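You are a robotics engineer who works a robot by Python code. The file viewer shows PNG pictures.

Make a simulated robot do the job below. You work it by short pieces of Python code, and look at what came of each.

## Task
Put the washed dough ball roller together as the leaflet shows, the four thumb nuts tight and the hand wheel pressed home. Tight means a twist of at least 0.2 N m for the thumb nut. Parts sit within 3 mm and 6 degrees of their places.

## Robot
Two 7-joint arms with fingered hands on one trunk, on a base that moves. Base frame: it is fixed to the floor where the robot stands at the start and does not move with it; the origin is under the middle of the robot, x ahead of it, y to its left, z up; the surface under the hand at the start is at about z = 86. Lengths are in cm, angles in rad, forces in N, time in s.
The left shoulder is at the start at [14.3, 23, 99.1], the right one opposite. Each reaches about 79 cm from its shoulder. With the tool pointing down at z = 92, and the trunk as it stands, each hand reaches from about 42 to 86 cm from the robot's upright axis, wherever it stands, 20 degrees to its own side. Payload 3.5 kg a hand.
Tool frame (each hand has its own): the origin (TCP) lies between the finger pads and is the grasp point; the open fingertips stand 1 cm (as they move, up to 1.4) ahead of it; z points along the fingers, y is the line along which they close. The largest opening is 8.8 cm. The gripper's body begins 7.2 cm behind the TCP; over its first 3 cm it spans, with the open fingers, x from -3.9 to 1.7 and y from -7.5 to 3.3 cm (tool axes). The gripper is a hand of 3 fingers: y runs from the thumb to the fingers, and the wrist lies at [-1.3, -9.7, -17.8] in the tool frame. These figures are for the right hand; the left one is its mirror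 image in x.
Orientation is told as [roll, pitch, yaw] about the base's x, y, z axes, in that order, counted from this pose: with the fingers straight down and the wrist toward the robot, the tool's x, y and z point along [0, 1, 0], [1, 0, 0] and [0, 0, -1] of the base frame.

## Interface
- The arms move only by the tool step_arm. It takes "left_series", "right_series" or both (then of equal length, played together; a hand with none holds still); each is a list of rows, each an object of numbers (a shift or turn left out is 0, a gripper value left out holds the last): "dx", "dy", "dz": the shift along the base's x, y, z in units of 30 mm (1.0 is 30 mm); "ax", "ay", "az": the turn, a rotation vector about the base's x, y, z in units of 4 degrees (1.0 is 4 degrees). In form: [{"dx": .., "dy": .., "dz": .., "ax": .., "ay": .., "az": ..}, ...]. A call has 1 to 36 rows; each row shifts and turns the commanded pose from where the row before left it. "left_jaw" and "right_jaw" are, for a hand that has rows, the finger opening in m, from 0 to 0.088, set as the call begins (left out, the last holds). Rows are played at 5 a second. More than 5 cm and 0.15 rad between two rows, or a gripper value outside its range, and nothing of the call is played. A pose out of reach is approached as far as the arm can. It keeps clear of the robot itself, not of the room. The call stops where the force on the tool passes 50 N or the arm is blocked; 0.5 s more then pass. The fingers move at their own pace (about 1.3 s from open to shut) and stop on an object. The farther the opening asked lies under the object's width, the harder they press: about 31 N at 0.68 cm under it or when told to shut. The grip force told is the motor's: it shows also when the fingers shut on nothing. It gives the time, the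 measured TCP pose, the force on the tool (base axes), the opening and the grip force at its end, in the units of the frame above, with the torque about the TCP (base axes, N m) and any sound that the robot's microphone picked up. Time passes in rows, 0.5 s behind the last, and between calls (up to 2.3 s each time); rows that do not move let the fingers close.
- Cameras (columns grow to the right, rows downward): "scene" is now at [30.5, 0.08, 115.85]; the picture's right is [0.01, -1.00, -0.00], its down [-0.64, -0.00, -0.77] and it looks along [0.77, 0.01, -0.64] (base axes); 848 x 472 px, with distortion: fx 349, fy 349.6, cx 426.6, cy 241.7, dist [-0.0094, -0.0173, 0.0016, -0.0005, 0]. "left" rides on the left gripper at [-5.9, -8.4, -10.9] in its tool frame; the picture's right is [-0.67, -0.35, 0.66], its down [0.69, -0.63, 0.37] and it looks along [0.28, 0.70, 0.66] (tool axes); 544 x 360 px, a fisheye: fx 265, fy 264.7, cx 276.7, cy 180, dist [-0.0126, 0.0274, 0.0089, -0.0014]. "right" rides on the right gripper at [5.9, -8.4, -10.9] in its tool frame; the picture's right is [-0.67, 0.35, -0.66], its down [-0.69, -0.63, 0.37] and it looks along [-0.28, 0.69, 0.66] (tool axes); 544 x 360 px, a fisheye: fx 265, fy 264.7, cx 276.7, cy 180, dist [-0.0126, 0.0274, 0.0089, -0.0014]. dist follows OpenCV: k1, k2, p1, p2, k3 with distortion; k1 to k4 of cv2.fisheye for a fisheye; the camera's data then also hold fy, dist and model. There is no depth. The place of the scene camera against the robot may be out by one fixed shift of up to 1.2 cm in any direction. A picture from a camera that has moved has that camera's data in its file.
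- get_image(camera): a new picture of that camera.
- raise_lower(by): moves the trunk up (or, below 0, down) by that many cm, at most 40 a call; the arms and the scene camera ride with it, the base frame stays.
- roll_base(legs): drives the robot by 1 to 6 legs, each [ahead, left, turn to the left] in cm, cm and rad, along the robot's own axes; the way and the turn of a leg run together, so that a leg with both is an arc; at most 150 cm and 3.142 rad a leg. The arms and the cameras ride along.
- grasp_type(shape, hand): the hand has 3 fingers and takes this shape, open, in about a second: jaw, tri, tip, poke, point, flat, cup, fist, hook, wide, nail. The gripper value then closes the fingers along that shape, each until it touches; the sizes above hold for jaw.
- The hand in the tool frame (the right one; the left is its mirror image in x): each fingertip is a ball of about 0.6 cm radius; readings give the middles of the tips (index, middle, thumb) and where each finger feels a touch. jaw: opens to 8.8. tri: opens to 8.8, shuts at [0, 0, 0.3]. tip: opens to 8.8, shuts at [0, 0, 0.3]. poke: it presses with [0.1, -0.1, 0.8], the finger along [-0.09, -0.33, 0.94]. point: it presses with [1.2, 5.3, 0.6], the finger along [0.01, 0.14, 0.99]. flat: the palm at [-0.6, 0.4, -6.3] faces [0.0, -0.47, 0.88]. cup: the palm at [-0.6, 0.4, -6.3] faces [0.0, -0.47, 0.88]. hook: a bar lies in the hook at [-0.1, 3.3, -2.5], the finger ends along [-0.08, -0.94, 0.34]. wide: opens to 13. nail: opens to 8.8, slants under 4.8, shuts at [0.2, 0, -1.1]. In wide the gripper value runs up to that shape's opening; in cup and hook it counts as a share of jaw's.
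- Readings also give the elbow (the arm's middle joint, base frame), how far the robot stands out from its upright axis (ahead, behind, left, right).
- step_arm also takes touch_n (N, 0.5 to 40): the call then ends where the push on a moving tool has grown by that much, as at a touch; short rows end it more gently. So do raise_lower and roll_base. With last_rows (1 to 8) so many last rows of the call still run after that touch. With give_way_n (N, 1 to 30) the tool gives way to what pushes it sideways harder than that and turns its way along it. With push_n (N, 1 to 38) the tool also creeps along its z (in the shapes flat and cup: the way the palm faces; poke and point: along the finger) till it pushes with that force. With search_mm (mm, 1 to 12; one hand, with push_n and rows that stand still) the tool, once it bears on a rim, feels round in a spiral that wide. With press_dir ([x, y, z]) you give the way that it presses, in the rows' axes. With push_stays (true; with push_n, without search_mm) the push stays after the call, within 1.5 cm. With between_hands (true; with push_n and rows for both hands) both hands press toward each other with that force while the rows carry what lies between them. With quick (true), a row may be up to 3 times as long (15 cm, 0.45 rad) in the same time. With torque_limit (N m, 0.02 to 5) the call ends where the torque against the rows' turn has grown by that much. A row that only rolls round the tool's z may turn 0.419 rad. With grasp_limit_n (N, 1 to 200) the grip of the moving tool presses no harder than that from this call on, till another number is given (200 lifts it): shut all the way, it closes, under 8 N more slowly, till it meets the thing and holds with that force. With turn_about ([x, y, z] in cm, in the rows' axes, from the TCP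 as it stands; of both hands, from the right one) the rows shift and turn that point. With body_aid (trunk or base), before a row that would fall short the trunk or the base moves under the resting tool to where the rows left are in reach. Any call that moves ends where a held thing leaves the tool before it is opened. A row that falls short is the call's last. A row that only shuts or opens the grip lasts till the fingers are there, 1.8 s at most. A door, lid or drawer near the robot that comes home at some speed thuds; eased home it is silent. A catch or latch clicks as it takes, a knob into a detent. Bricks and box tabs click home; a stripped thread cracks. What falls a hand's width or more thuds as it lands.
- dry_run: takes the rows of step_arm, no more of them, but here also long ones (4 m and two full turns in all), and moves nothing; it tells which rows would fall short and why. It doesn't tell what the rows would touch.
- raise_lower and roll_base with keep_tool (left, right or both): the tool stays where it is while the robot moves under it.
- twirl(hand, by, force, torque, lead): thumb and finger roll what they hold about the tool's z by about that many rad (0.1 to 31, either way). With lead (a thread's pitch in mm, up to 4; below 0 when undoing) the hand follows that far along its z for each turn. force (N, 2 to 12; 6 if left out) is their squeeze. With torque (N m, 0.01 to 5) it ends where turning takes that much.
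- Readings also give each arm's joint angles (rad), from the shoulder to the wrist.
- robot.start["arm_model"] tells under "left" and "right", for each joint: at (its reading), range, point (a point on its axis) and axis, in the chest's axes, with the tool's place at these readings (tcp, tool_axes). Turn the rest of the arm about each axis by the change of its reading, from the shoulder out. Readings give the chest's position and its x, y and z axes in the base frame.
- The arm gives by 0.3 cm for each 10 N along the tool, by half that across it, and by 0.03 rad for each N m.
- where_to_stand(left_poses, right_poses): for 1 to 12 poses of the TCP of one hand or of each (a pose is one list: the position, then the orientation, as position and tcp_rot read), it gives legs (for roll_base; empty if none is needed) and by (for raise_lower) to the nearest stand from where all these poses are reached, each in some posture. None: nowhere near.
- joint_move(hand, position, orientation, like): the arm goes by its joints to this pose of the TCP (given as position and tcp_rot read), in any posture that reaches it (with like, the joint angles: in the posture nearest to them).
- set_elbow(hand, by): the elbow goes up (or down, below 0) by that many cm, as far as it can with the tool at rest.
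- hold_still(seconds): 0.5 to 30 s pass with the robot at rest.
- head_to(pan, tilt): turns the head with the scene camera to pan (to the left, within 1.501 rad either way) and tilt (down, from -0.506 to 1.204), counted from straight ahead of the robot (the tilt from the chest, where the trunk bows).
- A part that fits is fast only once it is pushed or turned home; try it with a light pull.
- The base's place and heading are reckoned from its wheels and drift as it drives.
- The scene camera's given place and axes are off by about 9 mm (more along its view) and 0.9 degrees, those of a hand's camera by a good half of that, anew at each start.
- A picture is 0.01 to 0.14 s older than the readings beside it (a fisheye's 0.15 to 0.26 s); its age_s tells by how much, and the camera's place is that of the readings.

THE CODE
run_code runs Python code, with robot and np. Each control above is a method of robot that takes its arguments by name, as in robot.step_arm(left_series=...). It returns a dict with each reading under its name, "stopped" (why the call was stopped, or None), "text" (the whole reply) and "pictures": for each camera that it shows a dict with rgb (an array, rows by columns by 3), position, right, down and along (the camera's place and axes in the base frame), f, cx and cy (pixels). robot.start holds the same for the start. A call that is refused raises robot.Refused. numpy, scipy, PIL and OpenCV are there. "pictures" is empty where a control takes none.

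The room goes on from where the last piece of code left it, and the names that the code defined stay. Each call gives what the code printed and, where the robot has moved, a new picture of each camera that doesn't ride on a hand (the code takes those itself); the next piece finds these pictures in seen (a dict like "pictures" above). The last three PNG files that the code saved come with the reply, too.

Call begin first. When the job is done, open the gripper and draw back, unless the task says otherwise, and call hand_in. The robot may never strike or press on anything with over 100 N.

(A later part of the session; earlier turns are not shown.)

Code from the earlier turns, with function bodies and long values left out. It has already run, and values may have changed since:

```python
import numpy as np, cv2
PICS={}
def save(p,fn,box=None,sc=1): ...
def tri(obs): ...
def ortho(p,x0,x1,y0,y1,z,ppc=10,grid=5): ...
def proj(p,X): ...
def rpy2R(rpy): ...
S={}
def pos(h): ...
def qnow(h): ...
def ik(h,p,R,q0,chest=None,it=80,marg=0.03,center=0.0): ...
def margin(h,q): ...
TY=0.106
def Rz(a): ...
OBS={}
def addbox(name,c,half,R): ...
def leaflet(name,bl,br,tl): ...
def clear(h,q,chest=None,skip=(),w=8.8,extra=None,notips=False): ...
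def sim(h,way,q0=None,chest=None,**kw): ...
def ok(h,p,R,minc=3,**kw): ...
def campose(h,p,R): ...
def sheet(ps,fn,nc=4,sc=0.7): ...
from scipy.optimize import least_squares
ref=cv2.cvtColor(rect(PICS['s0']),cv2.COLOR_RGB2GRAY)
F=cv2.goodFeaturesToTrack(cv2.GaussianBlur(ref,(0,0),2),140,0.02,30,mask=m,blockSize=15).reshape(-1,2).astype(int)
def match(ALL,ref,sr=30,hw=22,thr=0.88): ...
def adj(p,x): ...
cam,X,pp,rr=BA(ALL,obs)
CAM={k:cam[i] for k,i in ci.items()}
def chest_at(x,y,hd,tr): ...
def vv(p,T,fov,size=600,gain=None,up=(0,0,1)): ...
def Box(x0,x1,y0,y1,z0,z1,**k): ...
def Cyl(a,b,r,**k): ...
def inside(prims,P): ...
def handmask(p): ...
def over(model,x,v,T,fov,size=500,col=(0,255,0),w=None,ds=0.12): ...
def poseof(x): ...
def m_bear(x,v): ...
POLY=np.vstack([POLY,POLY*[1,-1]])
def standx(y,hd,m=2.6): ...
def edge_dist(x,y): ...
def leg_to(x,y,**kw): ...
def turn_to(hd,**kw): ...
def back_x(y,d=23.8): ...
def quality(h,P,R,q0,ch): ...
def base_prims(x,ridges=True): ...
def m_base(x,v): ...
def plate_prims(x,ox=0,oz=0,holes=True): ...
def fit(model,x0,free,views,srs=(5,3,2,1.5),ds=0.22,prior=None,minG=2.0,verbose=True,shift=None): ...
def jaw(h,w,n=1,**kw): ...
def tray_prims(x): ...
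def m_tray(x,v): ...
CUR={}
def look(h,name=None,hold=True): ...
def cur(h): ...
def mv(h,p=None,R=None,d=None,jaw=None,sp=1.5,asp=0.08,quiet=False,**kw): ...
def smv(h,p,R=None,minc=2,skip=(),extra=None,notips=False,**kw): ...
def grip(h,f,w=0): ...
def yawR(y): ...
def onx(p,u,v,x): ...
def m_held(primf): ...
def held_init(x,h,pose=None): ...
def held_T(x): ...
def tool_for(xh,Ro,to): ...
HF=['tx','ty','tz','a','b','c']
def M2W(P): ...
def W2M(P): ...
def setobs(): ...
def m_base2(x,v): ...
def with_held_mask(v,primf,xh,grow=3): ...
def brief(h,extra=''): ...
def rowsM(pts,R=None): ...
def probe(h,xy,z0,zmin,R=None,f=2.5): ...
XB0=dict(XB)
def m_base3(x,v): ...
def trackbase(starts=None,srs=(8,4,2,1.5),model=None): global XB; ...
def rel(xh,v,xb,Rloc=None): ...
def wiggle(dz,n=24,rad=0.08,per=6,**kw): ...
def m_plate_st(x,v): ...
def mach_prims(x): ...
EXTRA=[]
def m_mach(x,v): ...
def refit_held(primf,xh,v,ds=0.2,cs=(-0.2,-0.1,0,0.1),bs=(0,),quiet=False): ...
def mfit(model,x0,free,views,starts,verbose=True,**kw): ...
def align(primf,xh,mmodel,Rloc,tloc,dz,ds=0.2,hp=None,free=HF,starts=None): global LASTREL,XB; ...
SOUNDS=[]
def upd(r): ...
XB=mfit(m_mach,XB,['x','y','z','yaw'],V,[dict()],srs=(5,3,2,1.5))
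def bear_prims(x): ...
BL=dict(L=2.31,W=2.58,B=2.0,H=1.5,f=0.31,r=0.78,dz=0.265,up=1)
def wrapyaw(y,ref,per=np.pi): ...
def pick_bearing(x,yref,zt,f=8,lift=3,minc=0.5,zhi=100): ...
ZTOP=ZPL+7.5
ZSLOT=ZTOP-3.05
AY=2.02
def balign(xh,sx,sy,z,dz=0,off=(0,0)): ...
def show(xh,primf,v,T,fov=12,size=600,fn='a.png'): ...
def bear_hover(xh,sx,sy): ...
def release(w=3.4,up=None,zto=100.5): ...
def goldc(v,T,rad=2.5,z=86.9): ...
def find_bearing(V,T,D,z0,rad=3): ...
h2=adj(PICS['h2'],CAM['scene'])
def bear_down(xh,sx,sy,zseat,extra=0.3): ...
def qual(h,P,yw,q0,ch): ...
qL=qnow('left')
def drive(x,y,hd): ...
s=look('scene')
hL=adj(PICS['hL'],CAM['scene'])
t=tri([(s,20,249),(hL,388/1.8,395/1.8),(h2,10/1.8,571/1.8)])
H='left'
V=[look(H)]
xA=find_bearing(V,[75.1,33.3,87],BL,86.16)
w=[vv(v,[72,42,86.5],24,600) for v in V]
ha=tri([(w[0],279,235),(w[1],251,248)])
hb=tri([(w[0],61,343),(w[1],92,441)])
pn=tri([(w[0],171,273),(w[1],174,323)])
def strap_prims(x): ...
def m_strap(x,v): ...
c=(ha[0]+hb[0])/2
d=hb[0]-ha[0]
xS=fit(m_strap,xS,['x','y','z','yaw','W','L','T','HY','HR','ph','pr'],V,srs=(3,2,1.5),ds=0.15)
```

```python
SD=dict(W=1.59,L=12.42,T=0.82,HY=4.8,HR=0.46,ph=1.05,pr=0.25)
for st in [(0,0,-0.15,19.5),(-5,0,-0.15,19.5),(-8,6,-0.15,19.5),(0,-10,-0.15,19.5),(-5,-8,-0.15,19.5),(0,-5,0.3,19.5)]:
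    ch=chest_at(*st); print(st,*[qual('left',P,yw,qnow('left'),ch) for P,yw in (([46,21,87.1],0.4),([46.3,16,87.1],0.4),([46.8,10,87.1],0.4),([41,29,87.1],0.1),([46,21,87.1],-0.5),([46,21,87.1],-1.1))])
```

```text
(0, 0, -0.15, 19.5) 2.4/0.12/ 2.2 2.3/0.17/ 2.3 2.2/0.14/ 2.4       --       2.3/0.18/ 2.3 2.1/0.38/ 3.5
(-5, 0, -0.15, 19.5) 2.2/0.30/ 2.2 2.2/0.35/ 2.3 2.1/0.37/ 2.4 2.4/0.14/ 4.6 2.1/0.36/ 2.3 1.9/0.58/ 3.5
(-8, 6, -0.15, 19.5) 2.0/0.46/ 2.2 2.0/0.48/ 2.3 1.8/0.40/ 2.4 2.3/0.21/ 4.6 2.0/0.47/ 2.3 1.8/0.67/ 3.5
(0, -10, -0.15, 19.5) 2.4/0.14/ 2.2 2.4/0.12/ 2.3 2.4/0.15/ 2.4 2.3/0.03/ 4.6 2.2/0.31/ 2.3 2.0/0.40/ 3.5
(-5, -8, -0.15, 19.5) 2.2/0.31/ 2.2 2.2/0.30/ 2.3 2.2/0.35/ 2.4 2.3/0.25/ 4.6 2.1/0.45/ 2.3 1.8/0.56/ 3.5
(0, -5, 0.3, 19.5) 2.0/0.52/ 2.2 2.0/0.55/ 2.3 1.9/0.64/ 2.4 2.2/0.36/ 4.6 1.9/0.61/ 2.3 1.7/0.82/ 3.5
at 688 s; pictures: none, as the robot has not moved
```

```python
HB=pick_bearing(xA,-1.5,87.15,zhi=97); print(clear(H,qnow(H),notips=True),qnow(H))
```

```text
{'x': 74.386, 'y': 33.775, 'yaw': -1.526} med 0.39 n 180 in 0.64
 l p [74.41, 33.45, 86.98] r [-0.001, 0.007, -1.526] F [-0.7, 0.5, 0.6] T [-0.01, 0.0, -0.01] w 3.4 g 0.1 
 l p [74.41, 33.43, 86.98] r [-0.001, 0.007, -1.526] F [0.8, 0.3, 0.1] T [0.02, -0.02, -0.04] w 2.1 g 7.9 
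   tips [[-0.8, 1.52, 0.25], [0.67, 1.54, 0.3], [0.03, -1.75, 0.2]]
[[-0.66, 1.12, 0.22], [0.71, 1.07, 0.34], [0.05, -1.25, 0.24]]
{'tx': -0.022, 'ty': -0.13, 'tz': 0.997, 'a': -0.032, 'b': 0.019, 'c': 0.007} med 0.19 n 123 in 0.86
[-0.18, 0.16, -0.88] 8.0
(6.8, 'leaf1', 'fore') [ 1.127  1.393 -0.984  1.395  2.611 -1.447 -0.846]
at 698 s; pictures: scene, a.png
```

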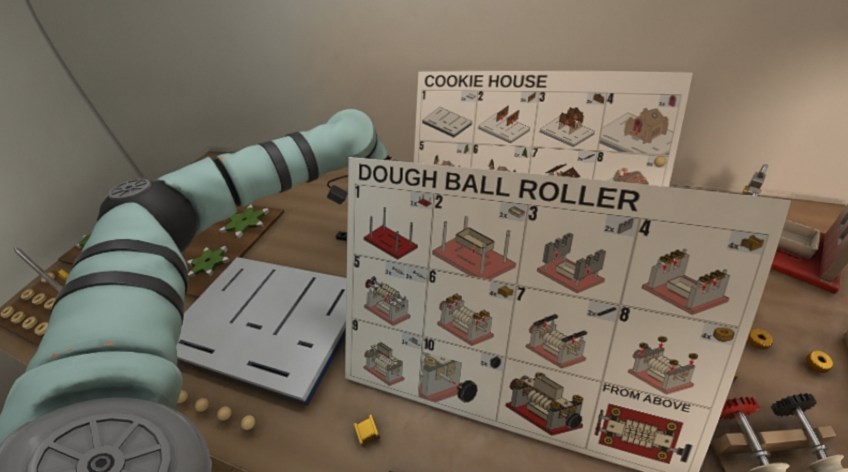

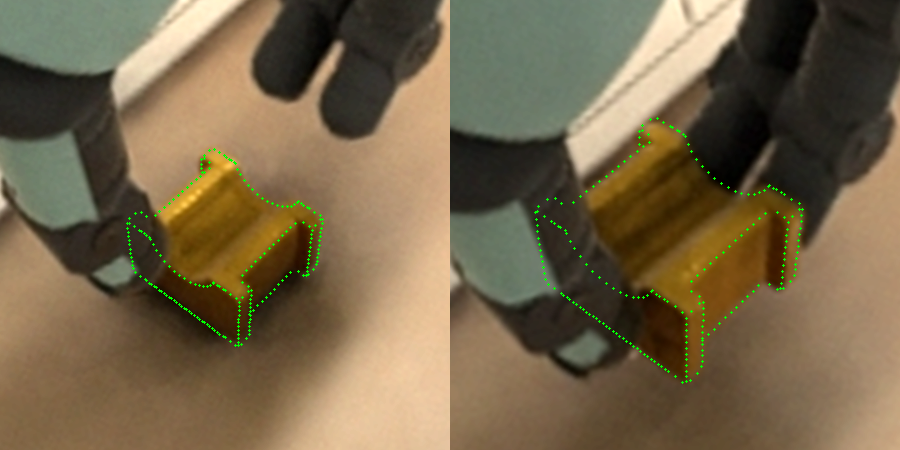

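```python
smv(H,[73,46,98],yawR(-1.2),quiet=True,sp=2)
smv(H,[66,46,102],yawR(-0.3),quiet=True,sp=2)
leg_to(-6,8); CUR.clear(); brief(H); print(S['robot x, y, heading'])
smv(H,[43,25,99],yawR(0.3),quiet=True,sp=2)
v=look(H); save(ortho(v,34,56,-4,40,86.1,20,2),'a.png'); print(qnow(H))
```

```text
l p [43.19, 47.76, 102.0] r [0.0, -0.002, -0.304] F [0.3, -0.1, -1.2] T [-0.02, -0.03, 0.02] w 2.04 g 7.7 
[-5.87, 7.79, -0.149]
[ 1.29   1.307 -0.824  2.327  1.874 -2.25   2.449]
at 709 s; pictures: scene, a.png
```

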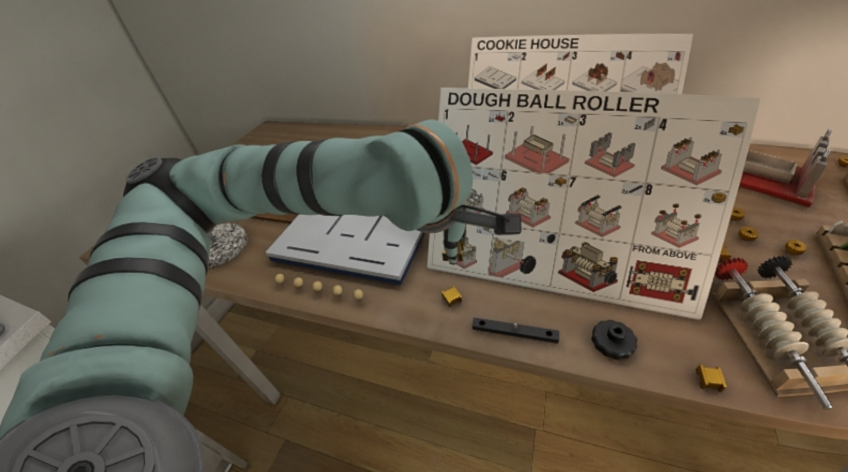

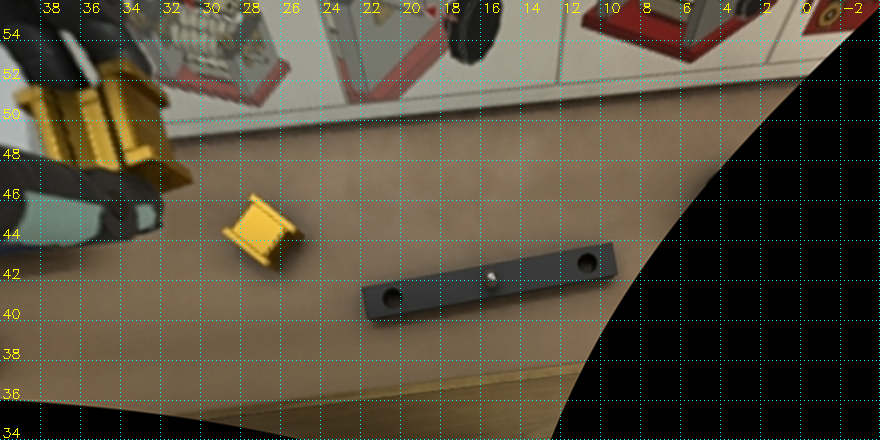

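```python
def put(xy,yaw,zt,w=3.4,zup=99):
    R=yawR(yaw)
    smv(H,[xy[0],xy[1],96],R,quiet=True,minc=1); smv(H,[xy[0],xy[1],zt+0.8],R,quiet=True,minc=-0.1,skip=('table',))
    r=mv(H,[xy[0],xy[1],zt-0.4],R,sp=0.12,touch_n=2.5)
    jaw(H,w,n=3); CUR.pop(H,None); p0=cur(H)[0]; mv(H,p0+[0,0,3],sp=0.6,quiet=True); v=look(H); mv(H,[p0[0]-2,p0[1],zup],sp=1.5,quiet=True); return v
v=put([46.8,14.3],0.5,87.1); w1=vv(v,[46.8,14.3,87],10,400)
smv(H,[43,47,102],yawR(-0.5),quiet=True,sp=2.5)
leg_to(17,6); CUR.clear(); print(S['robot x, y, heading'])
upd(robot.grasp_type(shape='tip',hand=H)); jaw(H,3.4)
smv(H,[67.5,44,96],yawR(-1.15),quiet=True,sp=2)
v=look(H); xBb=find_bearing([v],[67.5,43.1,87],BL,86.16)
sheet([w1,over(m_bear,xBb,v,[67.5,43.1,87],10,400)],'a.png',2,1)
```

```text
l p [46.86, 14.13, 87.16] r [0.003, 0.003, 0.503] F [0.6, 0.4, 0.0] T [-0.04, 0.0, 0.0] w 2.05 g 8.0 STOP: stopped in row 10 (left hand): the force on the tool changed by as much as was asked
[16.7, 6.73, -0.146]
{'x': 67.517, 'y': 43.102, 'yaw': 0.422} med 0.23 n 176 in 0.82
at 733 s; pictures: scene, a.png
```

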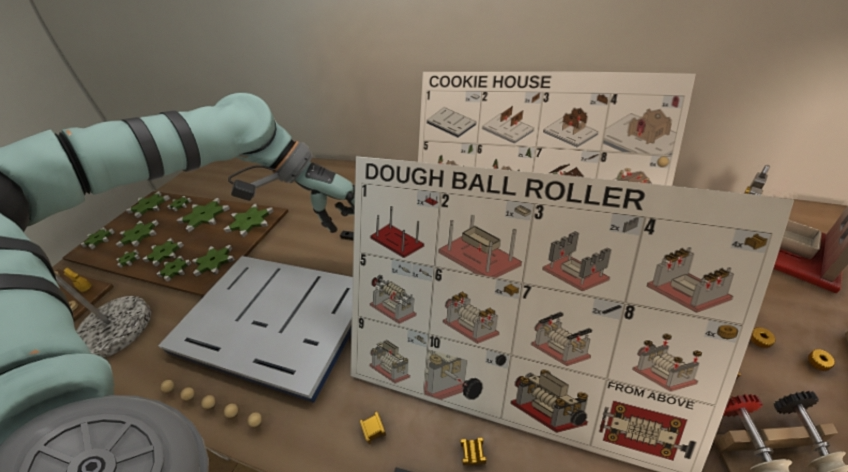

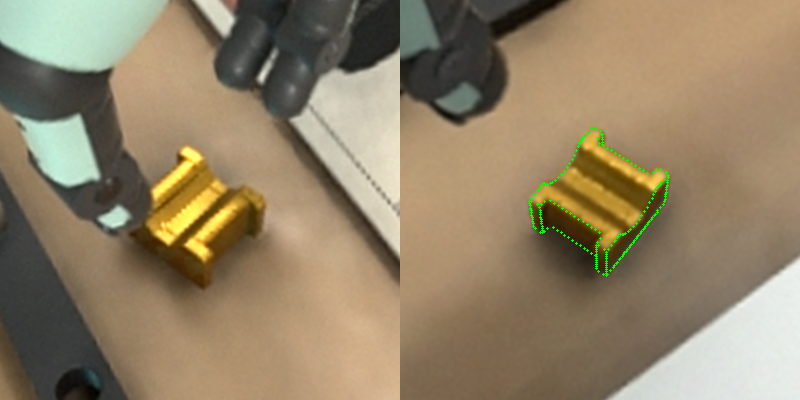

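```python
x=xBb; R=yawR(x['yaw']-np.pi/2); P=np.array([x['x'],x['y'],87.2])+R@[0,0.05,0]
smv(H,P+[0,0,2.5],R,quiet=True,minc=0.3); r=mv(H,P,R,sp=0.3,touch_n=4); assert not r['stopped']
grip(H,8); print(S.get('left_touch')); mv(H,d=[0,0,3],sp=0.6,quiet=True)
v=look(H); save(vv(v,v['tcp'],8,400),'a.png'); print(S['left_mean force'],S['left_gripper_width'])
```

```text
l p [67.6, 42.96, 87.24] r [0.002, 0.002, -1.147] F [0.1, -0.4, 0.2] T [-0.03, 0.04, -0.01] w 3.32 g 0.1 
 l p [67.59, 43.0, 87.28] r [0.002, 0.002, -1.147] F [0.1, -0.6, 0.5] T [-0.01, 0.0, 0.04] w 1.91 g 7.9 
   tips [[-0.12, 1.52, 0.39], [0.78, -0.29, -4.84], [-0.06, -1.38, 0.24]]
[[-0.11, 1.19, 0.26], None, [0.03, -1.15, 0.2]]
[0.31, 0.17, -0.59] 1.91
at 740 s; pictures: scene, a.png
```

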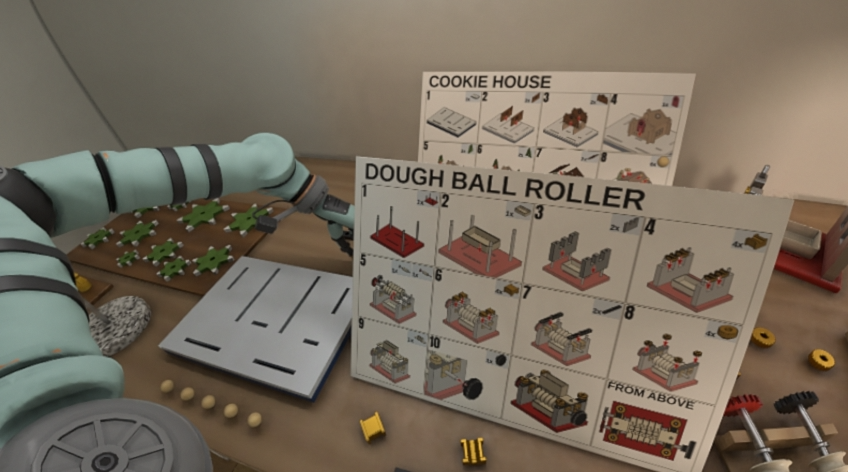

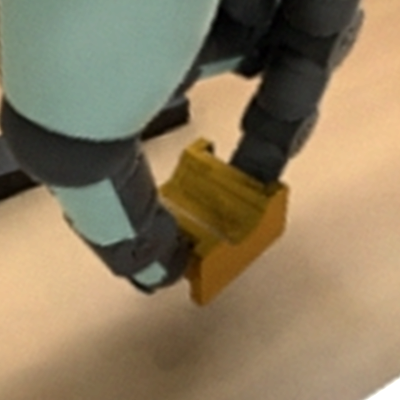

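```python
smv(H,[66,47,102],yawR(-1.0),quiet=True,sp=2)
leg_to(-6,8); CUR.clear()
smv(H,[43,24,99],yawR(-1.05),quiet=True,sp=2)
v=put([46.0,20.6],-1.07,87.2); w1=vv(v,[46,18,87],14,450)
smv(H,[43,47,102],yawR(-0.3),quiet=True,sp=2.5)
leg_to(17,6); CUR.clear(); print(S['robot x, y, heading'])
upd(robot.grasp_type(shape='tri',hand=H)); jaw(H,2.8)
xS.update(SD); xS['z']=86.02
smv(H,[xS['x'],xS['y']+1,98],yawR(xS['yaw']),quiet=True,sp=2)
smv(H,[xS['x'],xS['y'],90],yawR(xS['yaw']),quiet=True,sp=2)
v=look(H); xS=mfit(m_strap,xS,['x','y','yaw'],[v],[dict(),dict(x=.4),dict(x=-.4)],srs=(8,4,2,1.5))
sheet([w1,over(m_strap,xS,v,[xS['x'],xS['y'],87],15,450)],'a.png',2,1)
```

```text
l p [46.16, 20.68, 87.2] r [-0.004, 0.004, -1.069] F [-0.2, -0.8, 0.0] T [-0.04, 0.02, 0.0] w 1.89 g 7.9 STOP: stopped in row 9 (left hand): the force on the tool changed by as much as was asked
[17.4, 6.04, -0.145]
{'x': 74.226, 'y': 46.542, 'yaw': 0.123} med 0.30 n 176 in 0.86
at 770 s; pictures: scene, a.png
```

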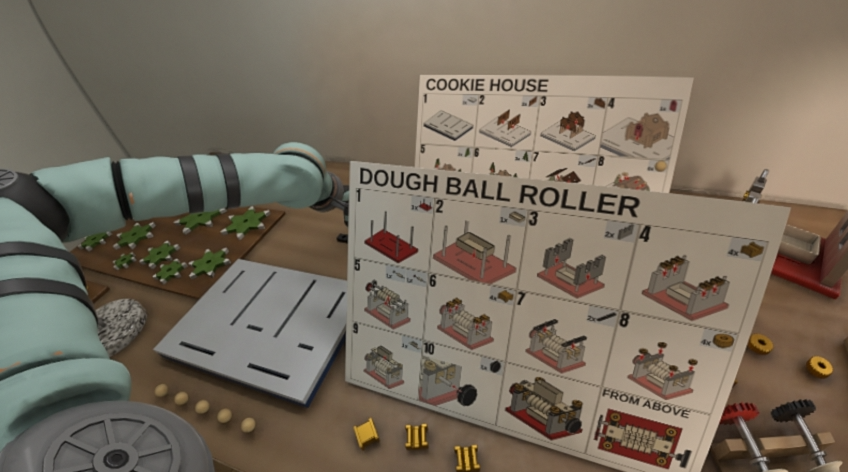

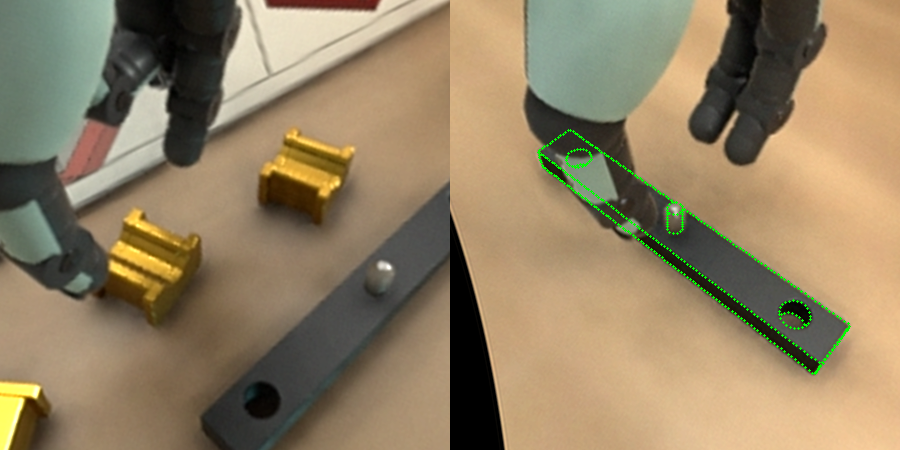

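```python
def pick_low(x,primf,f=10,yoff=0.08,ds=0.2,lift=3):
    R=yawR(x['yaw']); P=np.array([x['x'],x['y'],87.4])+R@[0,yoff,0]
    mv(H,P+[0,0,1.3],R,quiet=True); r=mv(H,P,R,sp=0.3,touch_n=4,quiet=True); assert not r['stopped']
    r=mv(H,P+[0,0,-0.8],R,sp=0.08,touch_n=2.5)
    mv(H,d=[0,0,0.02],quiet=True)
    xh=held_init(x,H); grip(H,f); print(S.get(H+'_touch'),S[H+'_mean force'])
    mv(H,d=[0,0,1],sp=0.25,quiet=True); mv(H,d=[0,0,lift-1],sp=0.6,quiet=True)
    v=look(H); xh=mfit(m_held(primf),xh,HF,[v],[dict(),dict(ty=-.15),dict(ty=-.15,c=.06),dict(ty=-.15,c=-.06),dict(ty=-.15,b=.06),dict(ty=-.15,b=-.06)],srs=(5,2.5,1.5),ds=ds,prior=dict(tz=0.15,a=.08)); print(S[H+'_mean force'],S[H+'_gripper_force'])
    return xh,v
HS_,v=pick_low(xS,strap_prims)
save(over(m_held(strap_prims),HS_,v,v['tcp'],14,500),'a.png')
```

```text
l p [74.22, 46.58, 86.93] r [-0.004, 0.002, 0.123] F [0.2, 0.8, 1.2] T [-0.01, -0.03, 0.01] w 2.86 g 0.0 STOP: stopped in row 8 (left hand): the force on the tool changed by as much as was asked
 l p [74.21, 46.59, 86.93] r [-0.004, 0.002, 0.123] F [-0.2, 0.0, 0.7] T [-0.01, 0.04, -0.02] w 1.15 g 10.4 
   tips [[-0.69, 0.97, 0.34], [0.7, 1.12, 0.31], [-0.04, -1.34, 0.16]]
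[[-0.62, 0.75, 0.29], [0.67, 0.71, 0.28], [0.02, -0.9, 0.24]] [0.2, -0.26, -0.24]
{'tx': -0.154, 'ty': -0.348, 'tz': 0.747, 'a': 0.063, 'b': 0.002, 'c': 0.008} med 0.16 n 124 in 0.92
[-0.37, -0.32, -0.37] 9.7
at 779 s; pictures: scene, a.png
```

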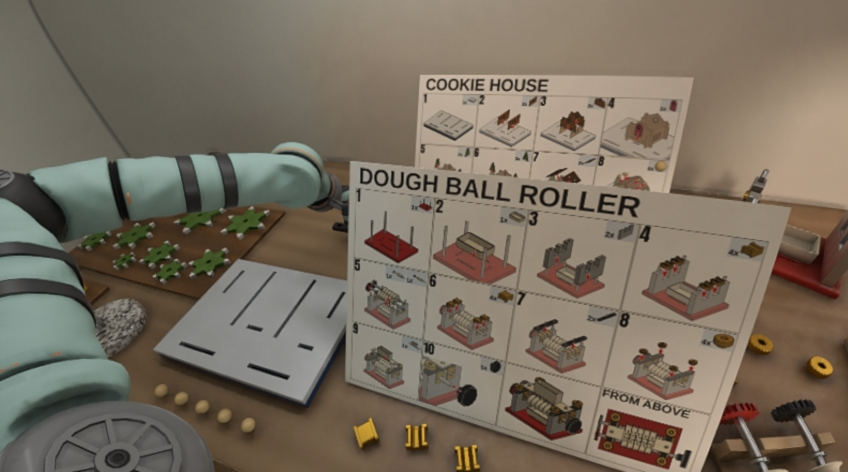

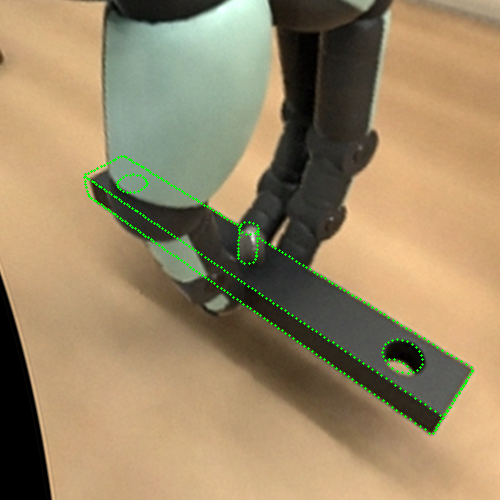

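```python
EXS=[[sx,0,0.4,0.9] for sx in(-5.5,0,5.5)]
smv(H,[73,49,99],yawR(0.0),quiet=True,sp=2,extra=EXS)
smv(H,[66,49,102],yawR(0.0),quiet=True,sp=2,extra=EXS)
leg_to(-9,8); CUR.clear()
smv(H,[40,31,99],yawR(0.12),quiet=True,sp=2,extra=EXS)
v=put([39.7,30.8],0.12,86.98,w=2.8); save(vv(v,[42,25,87],24,500),'a.png')
smv(H,[36,36,120],yawR(-0.15),quiet=True,sp=2.5); print(qnow(H),S['robot x, y, heading'])
```

```text
l p [39.78, 30.98, 86.98] r [-0.003, -0.004, 0.116] F [-0.2, -0.4, 0.6] T [-0.02, 0.02, 0.0] w 1.19 g 10.3 STOP: stopped in row 8 (left hand): the force on the tool changed by as much as was asked
[ 1.447  1.836 -0.483  2.005  2.414 -1.944  1.318] [-9.58, 7.98, -0.146]
at 801 s; pictures: scene, a.png
```

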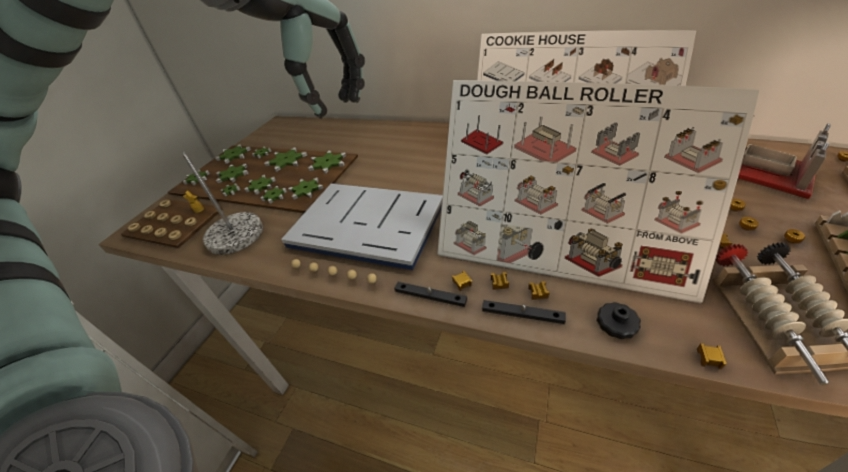

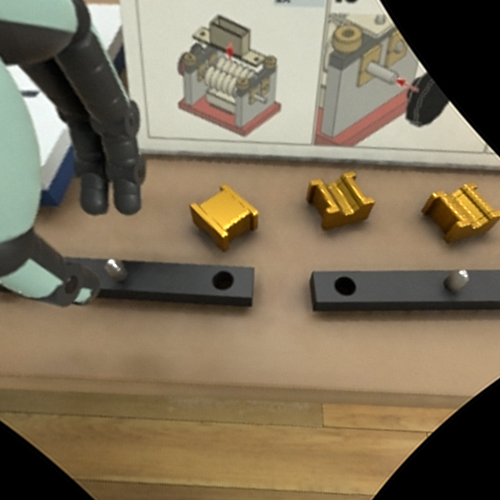

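```python
XCAL=X.copy() if X.shape==(len(F),3) else None
def locate(p):
    ob=match([p],ref,sr=50,thr=0.85)
    if len(ob)<12: print('few matches',len(ob)); return None
    I=ob[:,1].astype(int); c=XCAL.mean(0)
    f=lambda z:(proj(p,(XCAL[I]-c)@Rz(z[2]).T+c+[z[0],z[1],0])-ob[:,2:]).ravel()
    s=least_squares(f,[0,0,0],loss='soft_l1'); print('drift',s.x.round(3),'n',len(ob),'res',np.median(np.abs(s.fun)).round(2)); return s.x
DR=np.zeros(3)
def edge_dist(x,y): return (39.8+DR[0]-np.tan(TY+DR[2])*(y-13)-np.tan(TY)*13-x)*np.cos(TY)
def standx(y,hd,m=2.6):
    a=hd-TY; s=(POLY@[np.cos(a),-np.sin(a)]).max()
    return 20+(edge_dist(20,y)-(s+m))/np.cos(TY)
def back_x(y,d=23.8): return 20+(edge_dist(20,y)-d)/np.cos(TY)
H='right'
leg_to(5,-28); turn_to(0.87); leg_to(15,-28); CUR.clear(); print(S['robot x, y, heading']); brief('right')
upd(robot.head_to(pan=-0.35,tilt=0.6))
DR=locate(look('scene'))
leg_to(standx(-28,0.87,2.7),-28); print(S['robot x, y, heading'],S['trunk travel left (down, up)'])
DR=locate(look('scene'))
```

```text
[15.08, -28.25, 0.891]
 r p [70.46, -21.25, 118.04] r [-0.001, -0.003, 0.707] F [-0.3, -0.9, 0.8] T [0.02, -0.01, -0.01] w 3.27 g 0.1 
drift [-0.99   1.095  0.01 ] n 111 res 0.15
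[19.26, -27.8, 0.89] [-19.3, 26.1]
drift [-1.012  1.088  0.009] n 99 res 0.11
at 812 s; pictures: scene
```

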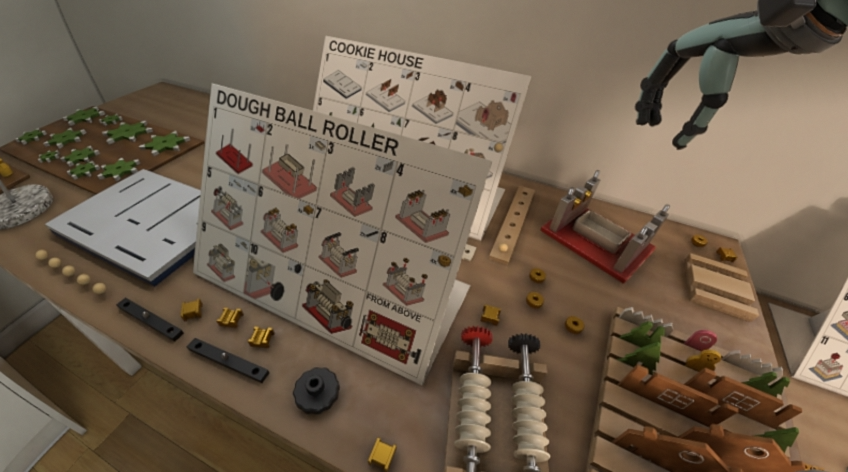

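```python
DRA=np.zeros(3)
def dT(d): c=XCAL.mean(0)*[1,1,0]; return Rz(d[2]),c+[d[0],d[1],0]-Rz(d[2])@c
def apply_drift(d):
    global DRA,XB,XB0
    R1,t1=dT(DRA);R2,t2=dT(d);R=R2@R1.T;t=t2-R@t1
    for n,(c,h_,Ro) in list(OBS.items()): OBS[n]=(R@c+t,h_,R@Ro)
    for x in (XB,XB0):
        p=R@[x['x'],x['y'],0]+t; x['x'],x['y']=p[:2]; x['yaw']+=d[2]-DRA[2]
    DRA=np.array(d); setobs()
def W0(P): R,t=dT(DRA); return R@np.array(P,float)+t
apply_drift(DR)
jaw(H,5)
V=[]
for P,y in (([90,-24,103],0.0),([93,-26,103],0.9)):
    smv(H,P,yawR(y),quiet=True,sp=2.5); V.append(look(H))
print([round(XB[k],3) for k in('x','y','yaw')])
XB=mfit(m_mach,XB,['x','y','z','yaw'],V,[dict(),dict(x=.4),dict(x=-.4),dict(y=.4),dict(y=-.4)],srs=(8,4,2,1.5)); setobs()
w1=vv(V[1],M2W([-6.8,0,7]),12,450)
smv(H,[72,-22,112],yawR(0.7),quiet=True,sp=2.5)
print(*sim(H,[(np.array([50,-3,112.]),[0,0,0.7]),(np.array([43,12,100.]),[0,0,0.55])],w=5)[0])
smv(H,[50,-3,112],yawR(0.7),quiet=True,sp=2.5); smv(H,[43,13,97],yawR(0.55),quiet=True,sp=2.5); print(qnow(H),clear(H,qnow(H)))
v=look(H); xA=find_bearing([v],[46.5,15,87],BL,86.16,rad=2.6); xBb=find_bearing([v],[45.7,21.3,87],BL,86.16,rad=2.6)
sheet([w1,over(m_bear,xA,v,[46,18,87],14,450),over(m_bear,xBb,v,[46,18,87],14,450)],'a.png',3,1)
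```

```text
[np.float64(95.699), np.float64(-21.654), np.float64(-1.868)]
{'x': 96.29, 'y': -22.24, 'z': 86.291, 'yaw': -1.875} med 0.29 n 2330 in 0.74
((5.2, 'leaf1', 'tip'), np.float64(0.0), np.float64(0.07)) ((9.0, 'leaf1', 'fore'), np.float64(0.0), np.float64(0.22))
[ 2.019  0.374 -1.487  1.709  1.93  -2.037  2.77 ] (7.6, 'leaf1', 'tip')
{'x': 46.206, 'y': 14.973, 'yaw': 0.479} med 0.30 n 186 in 0.82
{'x': 45.988, 'y': 21.293, 'yaw': 0.484} med 0.27 n 192 in 0.88
at 829 s; pictures: scene, a.png
```

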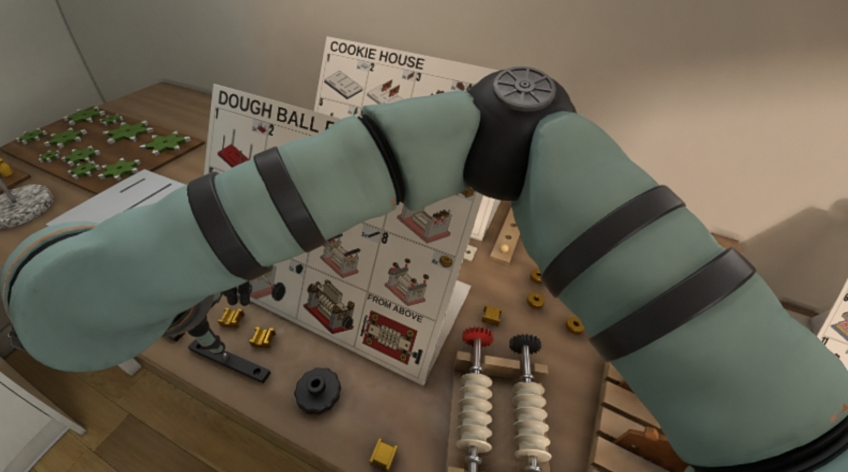

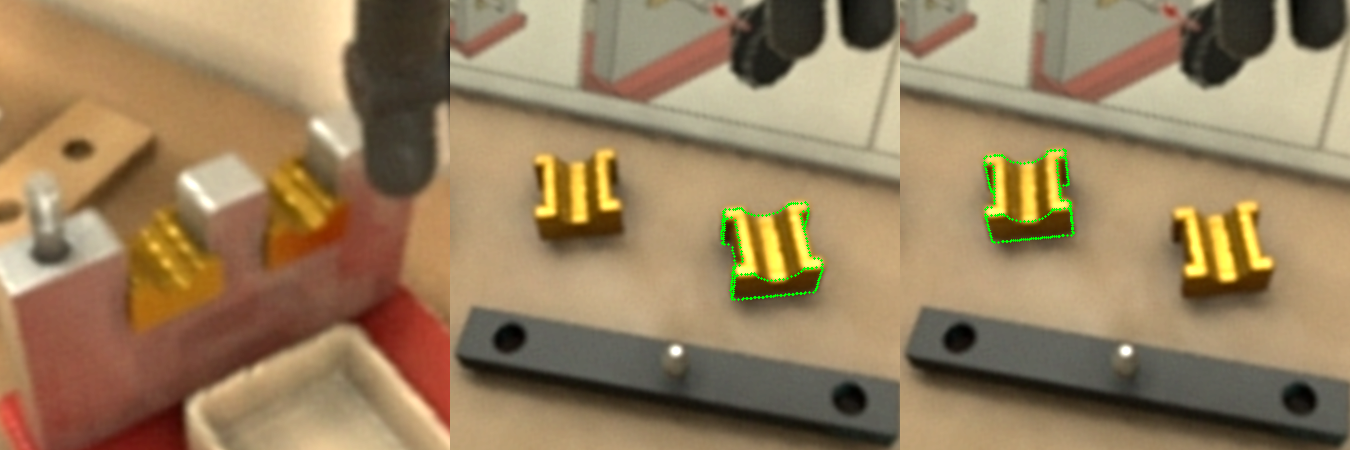

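```python
XB0=dict(XB,x=XB['x']+3.25,y=XB['y'],yaw=XB['yaw']+0.43)
HB=pick_bearing(xA,0.5,87.12,zhi=96,minc=0.3); print(clear(H,qnow(H),notips=True),qnow(H),S['right_elbow'])
```

```text
{'x': 46.056, 'y': 14.995, 'yaw': 0.485} med 0.32 n 156 in 0.76
 r p [46.25, 15.05, 87.15] r [0.0, -0.001, 0.483] F [0.3, 0.0, -0.5] T [0.01, 0.0, -0.01] w 3.37 g 0.2 
 r p [46.21, 15.06, 87.1] r [0.0, -0.001, 0.483] F [0.1, -0.5, -0.1] T [0.0, 0.0, 0.03] w 1.85 g 8.3 
   tips [[0.69, 1.61, 0.27], [-0.67, 1.42, 0.41], [0.05, -1.6, 0.31]]
[[0.7, 1.22, 0.32], [-0.73, 1.06, 0.39], [0.04, -1.2, 0.26]]
{'tx': -0.003, 'ty': -0.162, 'tz': 0.986, 'a': -0.03, 'b': -0.006, 'c': 0.021} med 0.19 n 97 in 0.73
[0.11, -0.3, -0.58] 8.0
(3.4, 'leaf1', 'hand') [ 1.873  0.328 -1.552  1.581  1.749 -1.96   2.728] [58.71, -10.0, 115.47]
at 837 s; pictures: scene, a.png
```

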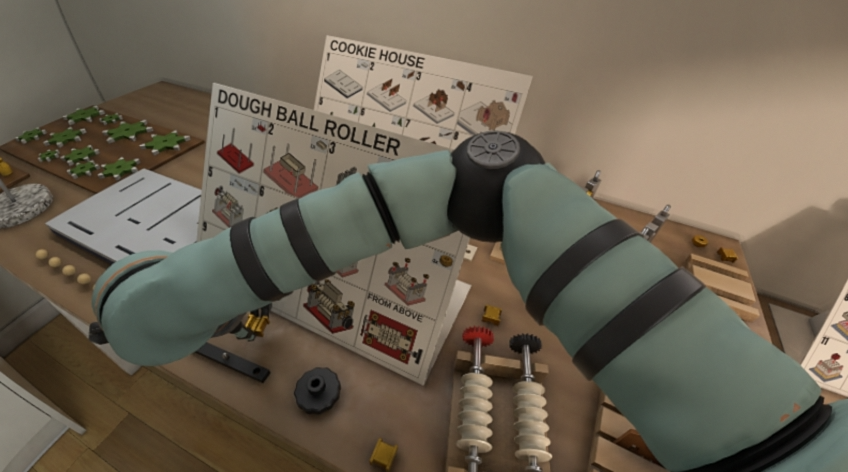

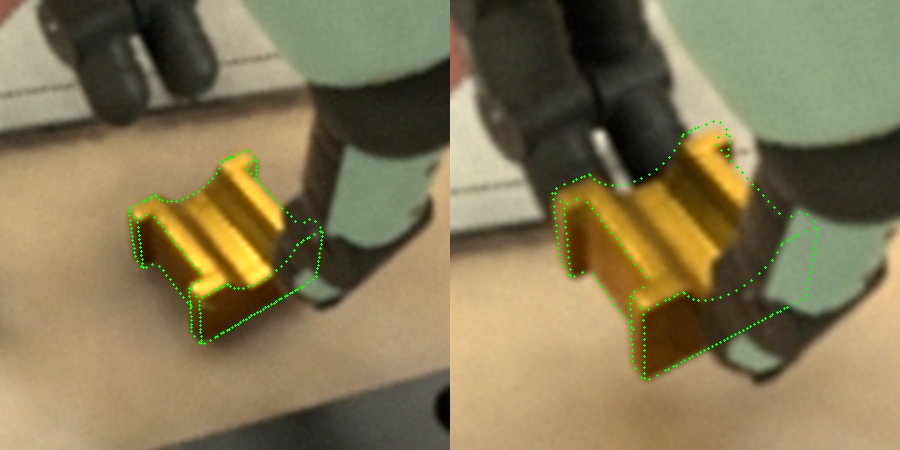

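```python
def to_machine(zc=112):
    p0=cur(H)[0]
    smv(H,[min(p0[0],44),p0[1],100],quiet=True,sp=2,minc=0.5,skip=('table',))
    smv(H,[50,-3,zc],yawR(0.7),quiet=True,sp=2.5); smv(H,[72,-22,zc],yawR(0.9),quiet=True,sp=2.5); smv(H,[88,-26,104],yawR(1.2),quiet=True,sp=2.5)
def to_strip(P,yaw):
    smv(H,[72,-22,112],yawR(0.7),quiet=True,sp=2.5); smv(H,[50,-3,112],yawR(0.7),quiet=True,sp=2.5); smv(H,P,yawR(yaw),quiet=True,sp=2.5)
BST=[dict(),dict(c=.06),dict(c=-.06),dict(ty=.1,c=.06),dict(ty=.1),dict(ty=-.1)]
for sy in (1,-1): EXTRA.append(Box(-6.78-1.15,-6.78+1.15,sy*AY-1.3,sy*AY+1.3,ZSLOT,ZSLOT+1.5,occ=1))
to_machine()
HB,v=bear_hover(HB,1,1); print(S.get('right_touch')); show(HB,bear_prims,v,M2W([6.78,1,ZTOP]),10,600)
```

```text
SOUND heard: thud, thud
 r p [52.83, -5.29, 111.99] r [-0.001, 0.002, 0.725] F [0.6, 0.5, 0.0] T [-0.06, 0.01, 0.01] w 0.26 g 0.0 STOP: stopped in row 3 (right hand): the held thing left the tool
   >> the trunk leant on something, up to 6 N | heard: thud, thud
SOUND heard: thud
held [-0.054, -0.13, 1.003, 0.014, -0.106, 0.057] in 0.62 n 78 | base [96.294, -22.226, 86.366, -1.866] in 0.64 n 783 F [0.3, 0.06, -0.06]
  in machine frame [6.76 1.92 9.94] [ 0.1   -0.045 -0.048]
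held [0.057, -0.271, 0.996, 0.046, -0.167, 0.123] in 0.72 n 109 | base [96.383, -22.157, 86.376, -1.866] in 0.63 n 787 F [-0.24, 0.07, -0.31]
  in machine frame [6.96 2.   8.93] [ 0.062 -0.038 -0.067]
None
at 853 s; pictures: scene, a.png
```

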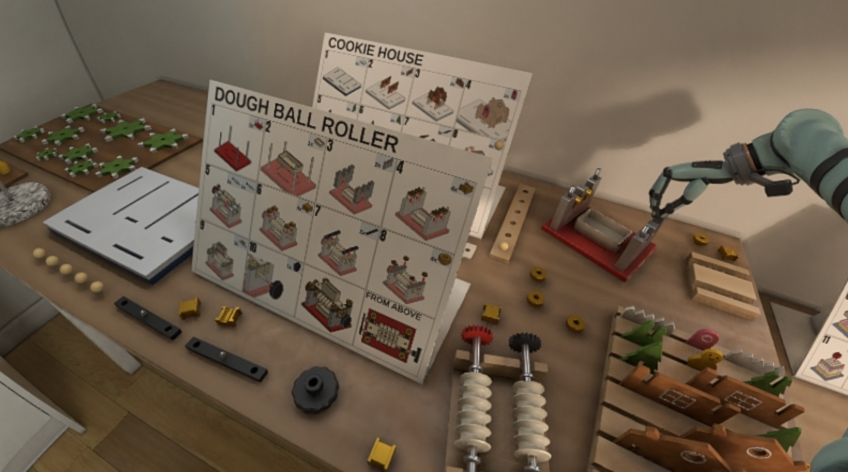

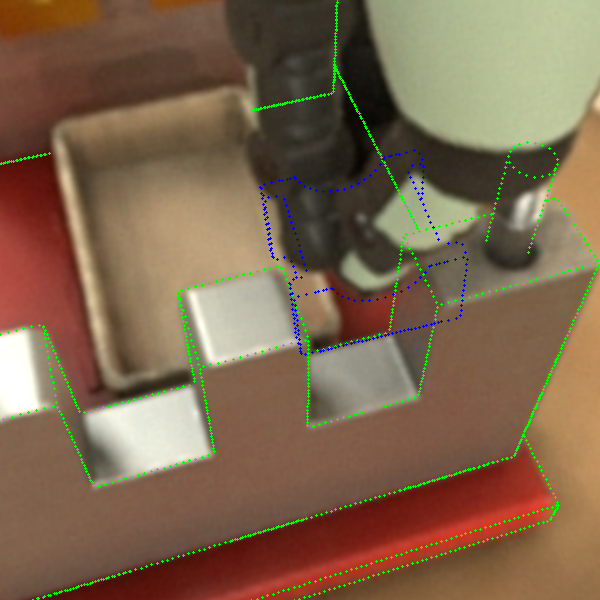

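```python
print(SOUNDS)
mv(H,d=[0,0,8],sp=1,quiet=True); jaw(H,5)
_mv=mv
def mv(h,*a,**k):
    r=_mv(h,*a,**k)
    if r['stopped'] and 'as much as was asked' not in r['stopped']: raise RuntimeError('STOP '+r['stopped'])
    return r
smv(H,[85,-30,110],yawR(0.7),quiet=True,sp=2.5)
ims=[]
for pan,tilt in ((0,1.2),(-0.7,1.2),(0.7,1.2)):
    upd(robot.head_to(pan=pan,tilt=tilt)); ims.append(look('scene'))
save(ims[0],'a.png'); save(ims[1],'b.png')
```

```text
[(842.2, 'heard: thud, thud'), (846.9, 'heard: thud')]
at 865 s; pictures: scene, a.png, b.png
```

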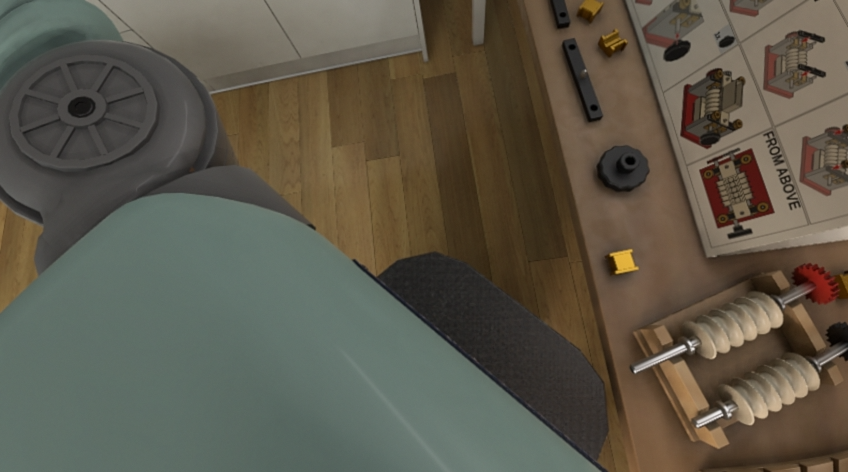

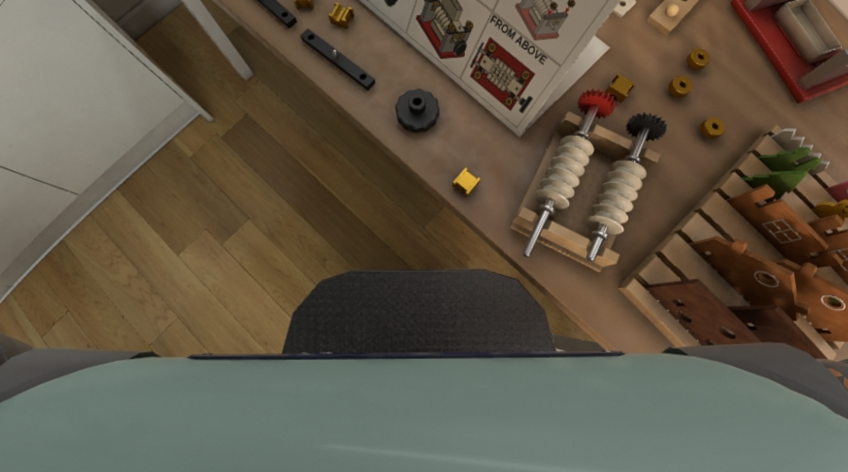

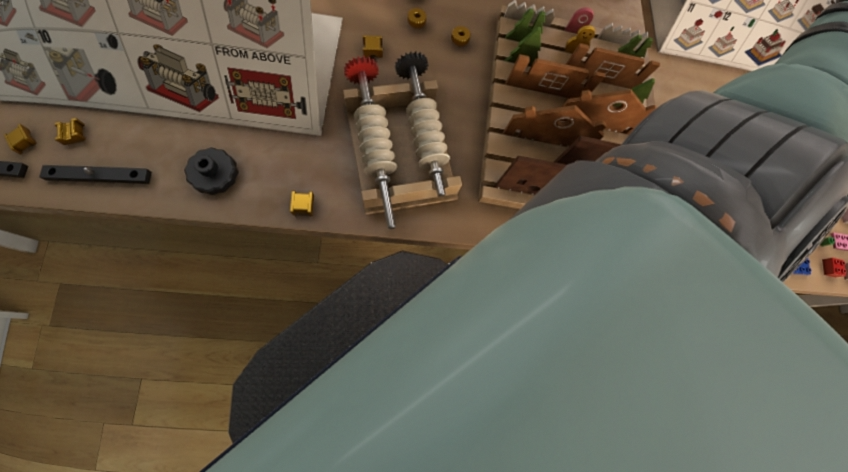

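```python
bx,by,bh=S['robot x, y, heading']
def RB(P): bx,by,bh=S['robot x, y, heading']; return Rz(bh)@np.array(P,float)+[bx,by,0]
print(qnow('left'),pos('left'))
for P,rp in (([48,25,105],[0,0.5,-1.2]),([45,20,100],[0,0.7,-1.0]),([45,30,100],[0,0.4,-1.5]),([42,25,105],[0.3,0.7,-0.8]),([45,15,105],[0,0.9,-0.6])):
    R=Rz(bh)@rpy2R(rp); print(RB(P).round(0),ok('left',RB(P),R),campose('left',RB(P),R)[1].round(2))
```

```text
[ 1.454  1.836 -0.49   2.007  2.412 -1.944  1.319] [ 19.31  25.83 119.9 ]
[ 30.  25. 105.] (True, ((16.3, 'table', 'tip'), np.float64(0.0), np.float64(0.31)), 'every row is in reach') [ 0.36  0.18 -0.91]
[ 32.  20. 100.] (True, ((10.4, 'table', 'tip'), np.float64(0.0), np.float64(0.34)), 'every row is in reach') [ 0.13  0.27 -0.95]
[ 24.  26. 100.] (True, ((14.8, 'table', 'tip'), np.float64(0.0), np.float64(0.37)), 'every row is in reach') [ 0.47  0.01 -0.88]
[ 26.  21. 105.] (True, ((17.1, 'table', 'tip'), np.float64(0.0), np.float64(0.27)), 'every row is in reach') [ 0.13  0.48 -0.86]
[ 36.  17. 105.] (True, ((14.5, 'table', 'tip'), np.float64(0.0), np.float64(0.03)), 'every row is in reach') [-0.16  0.24 -0.95]
at 865 s; pictures: scene
```

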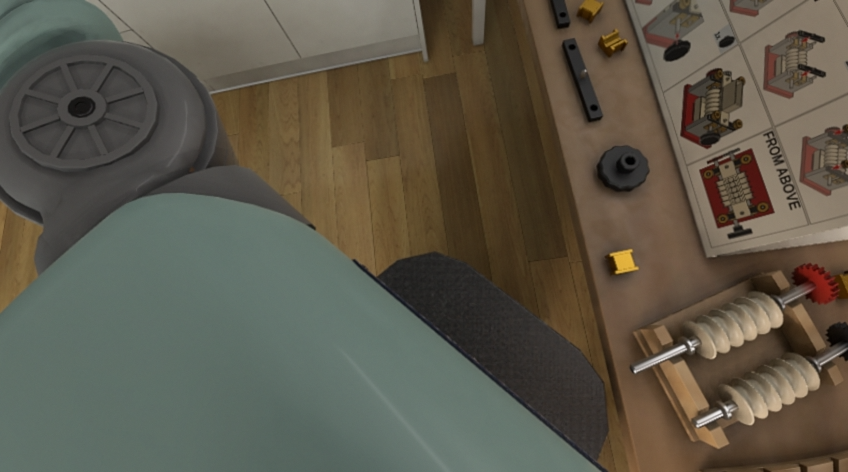

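```python
smv('left',RB([45,20,100]),Rz(bh)@rpy2R([0,0.7,-1.0]),sp=2.5,quiet=True); v=look('left'); save(v,'a.png',sc=2)
P,rp=[42,22,98],[0,0.6,-1.8]
print(ok('left',RB(P),Rz(bh)@rpy2R(rp)))
try:
    smv('left',RB(P),Rz(bh)@rpy2R(rp),sp=2.5,quiet=True); v=look('left'); save(v,'b.png',sc=2)
except RuntimeError as e: print(e)
```

```text
(True, ((10.5, 'table', 'tip'), np.float64(0.0), np.float64(0.29)), 'every row is in reach')
at 872 s; pictures: scene, a.png, b.png
```

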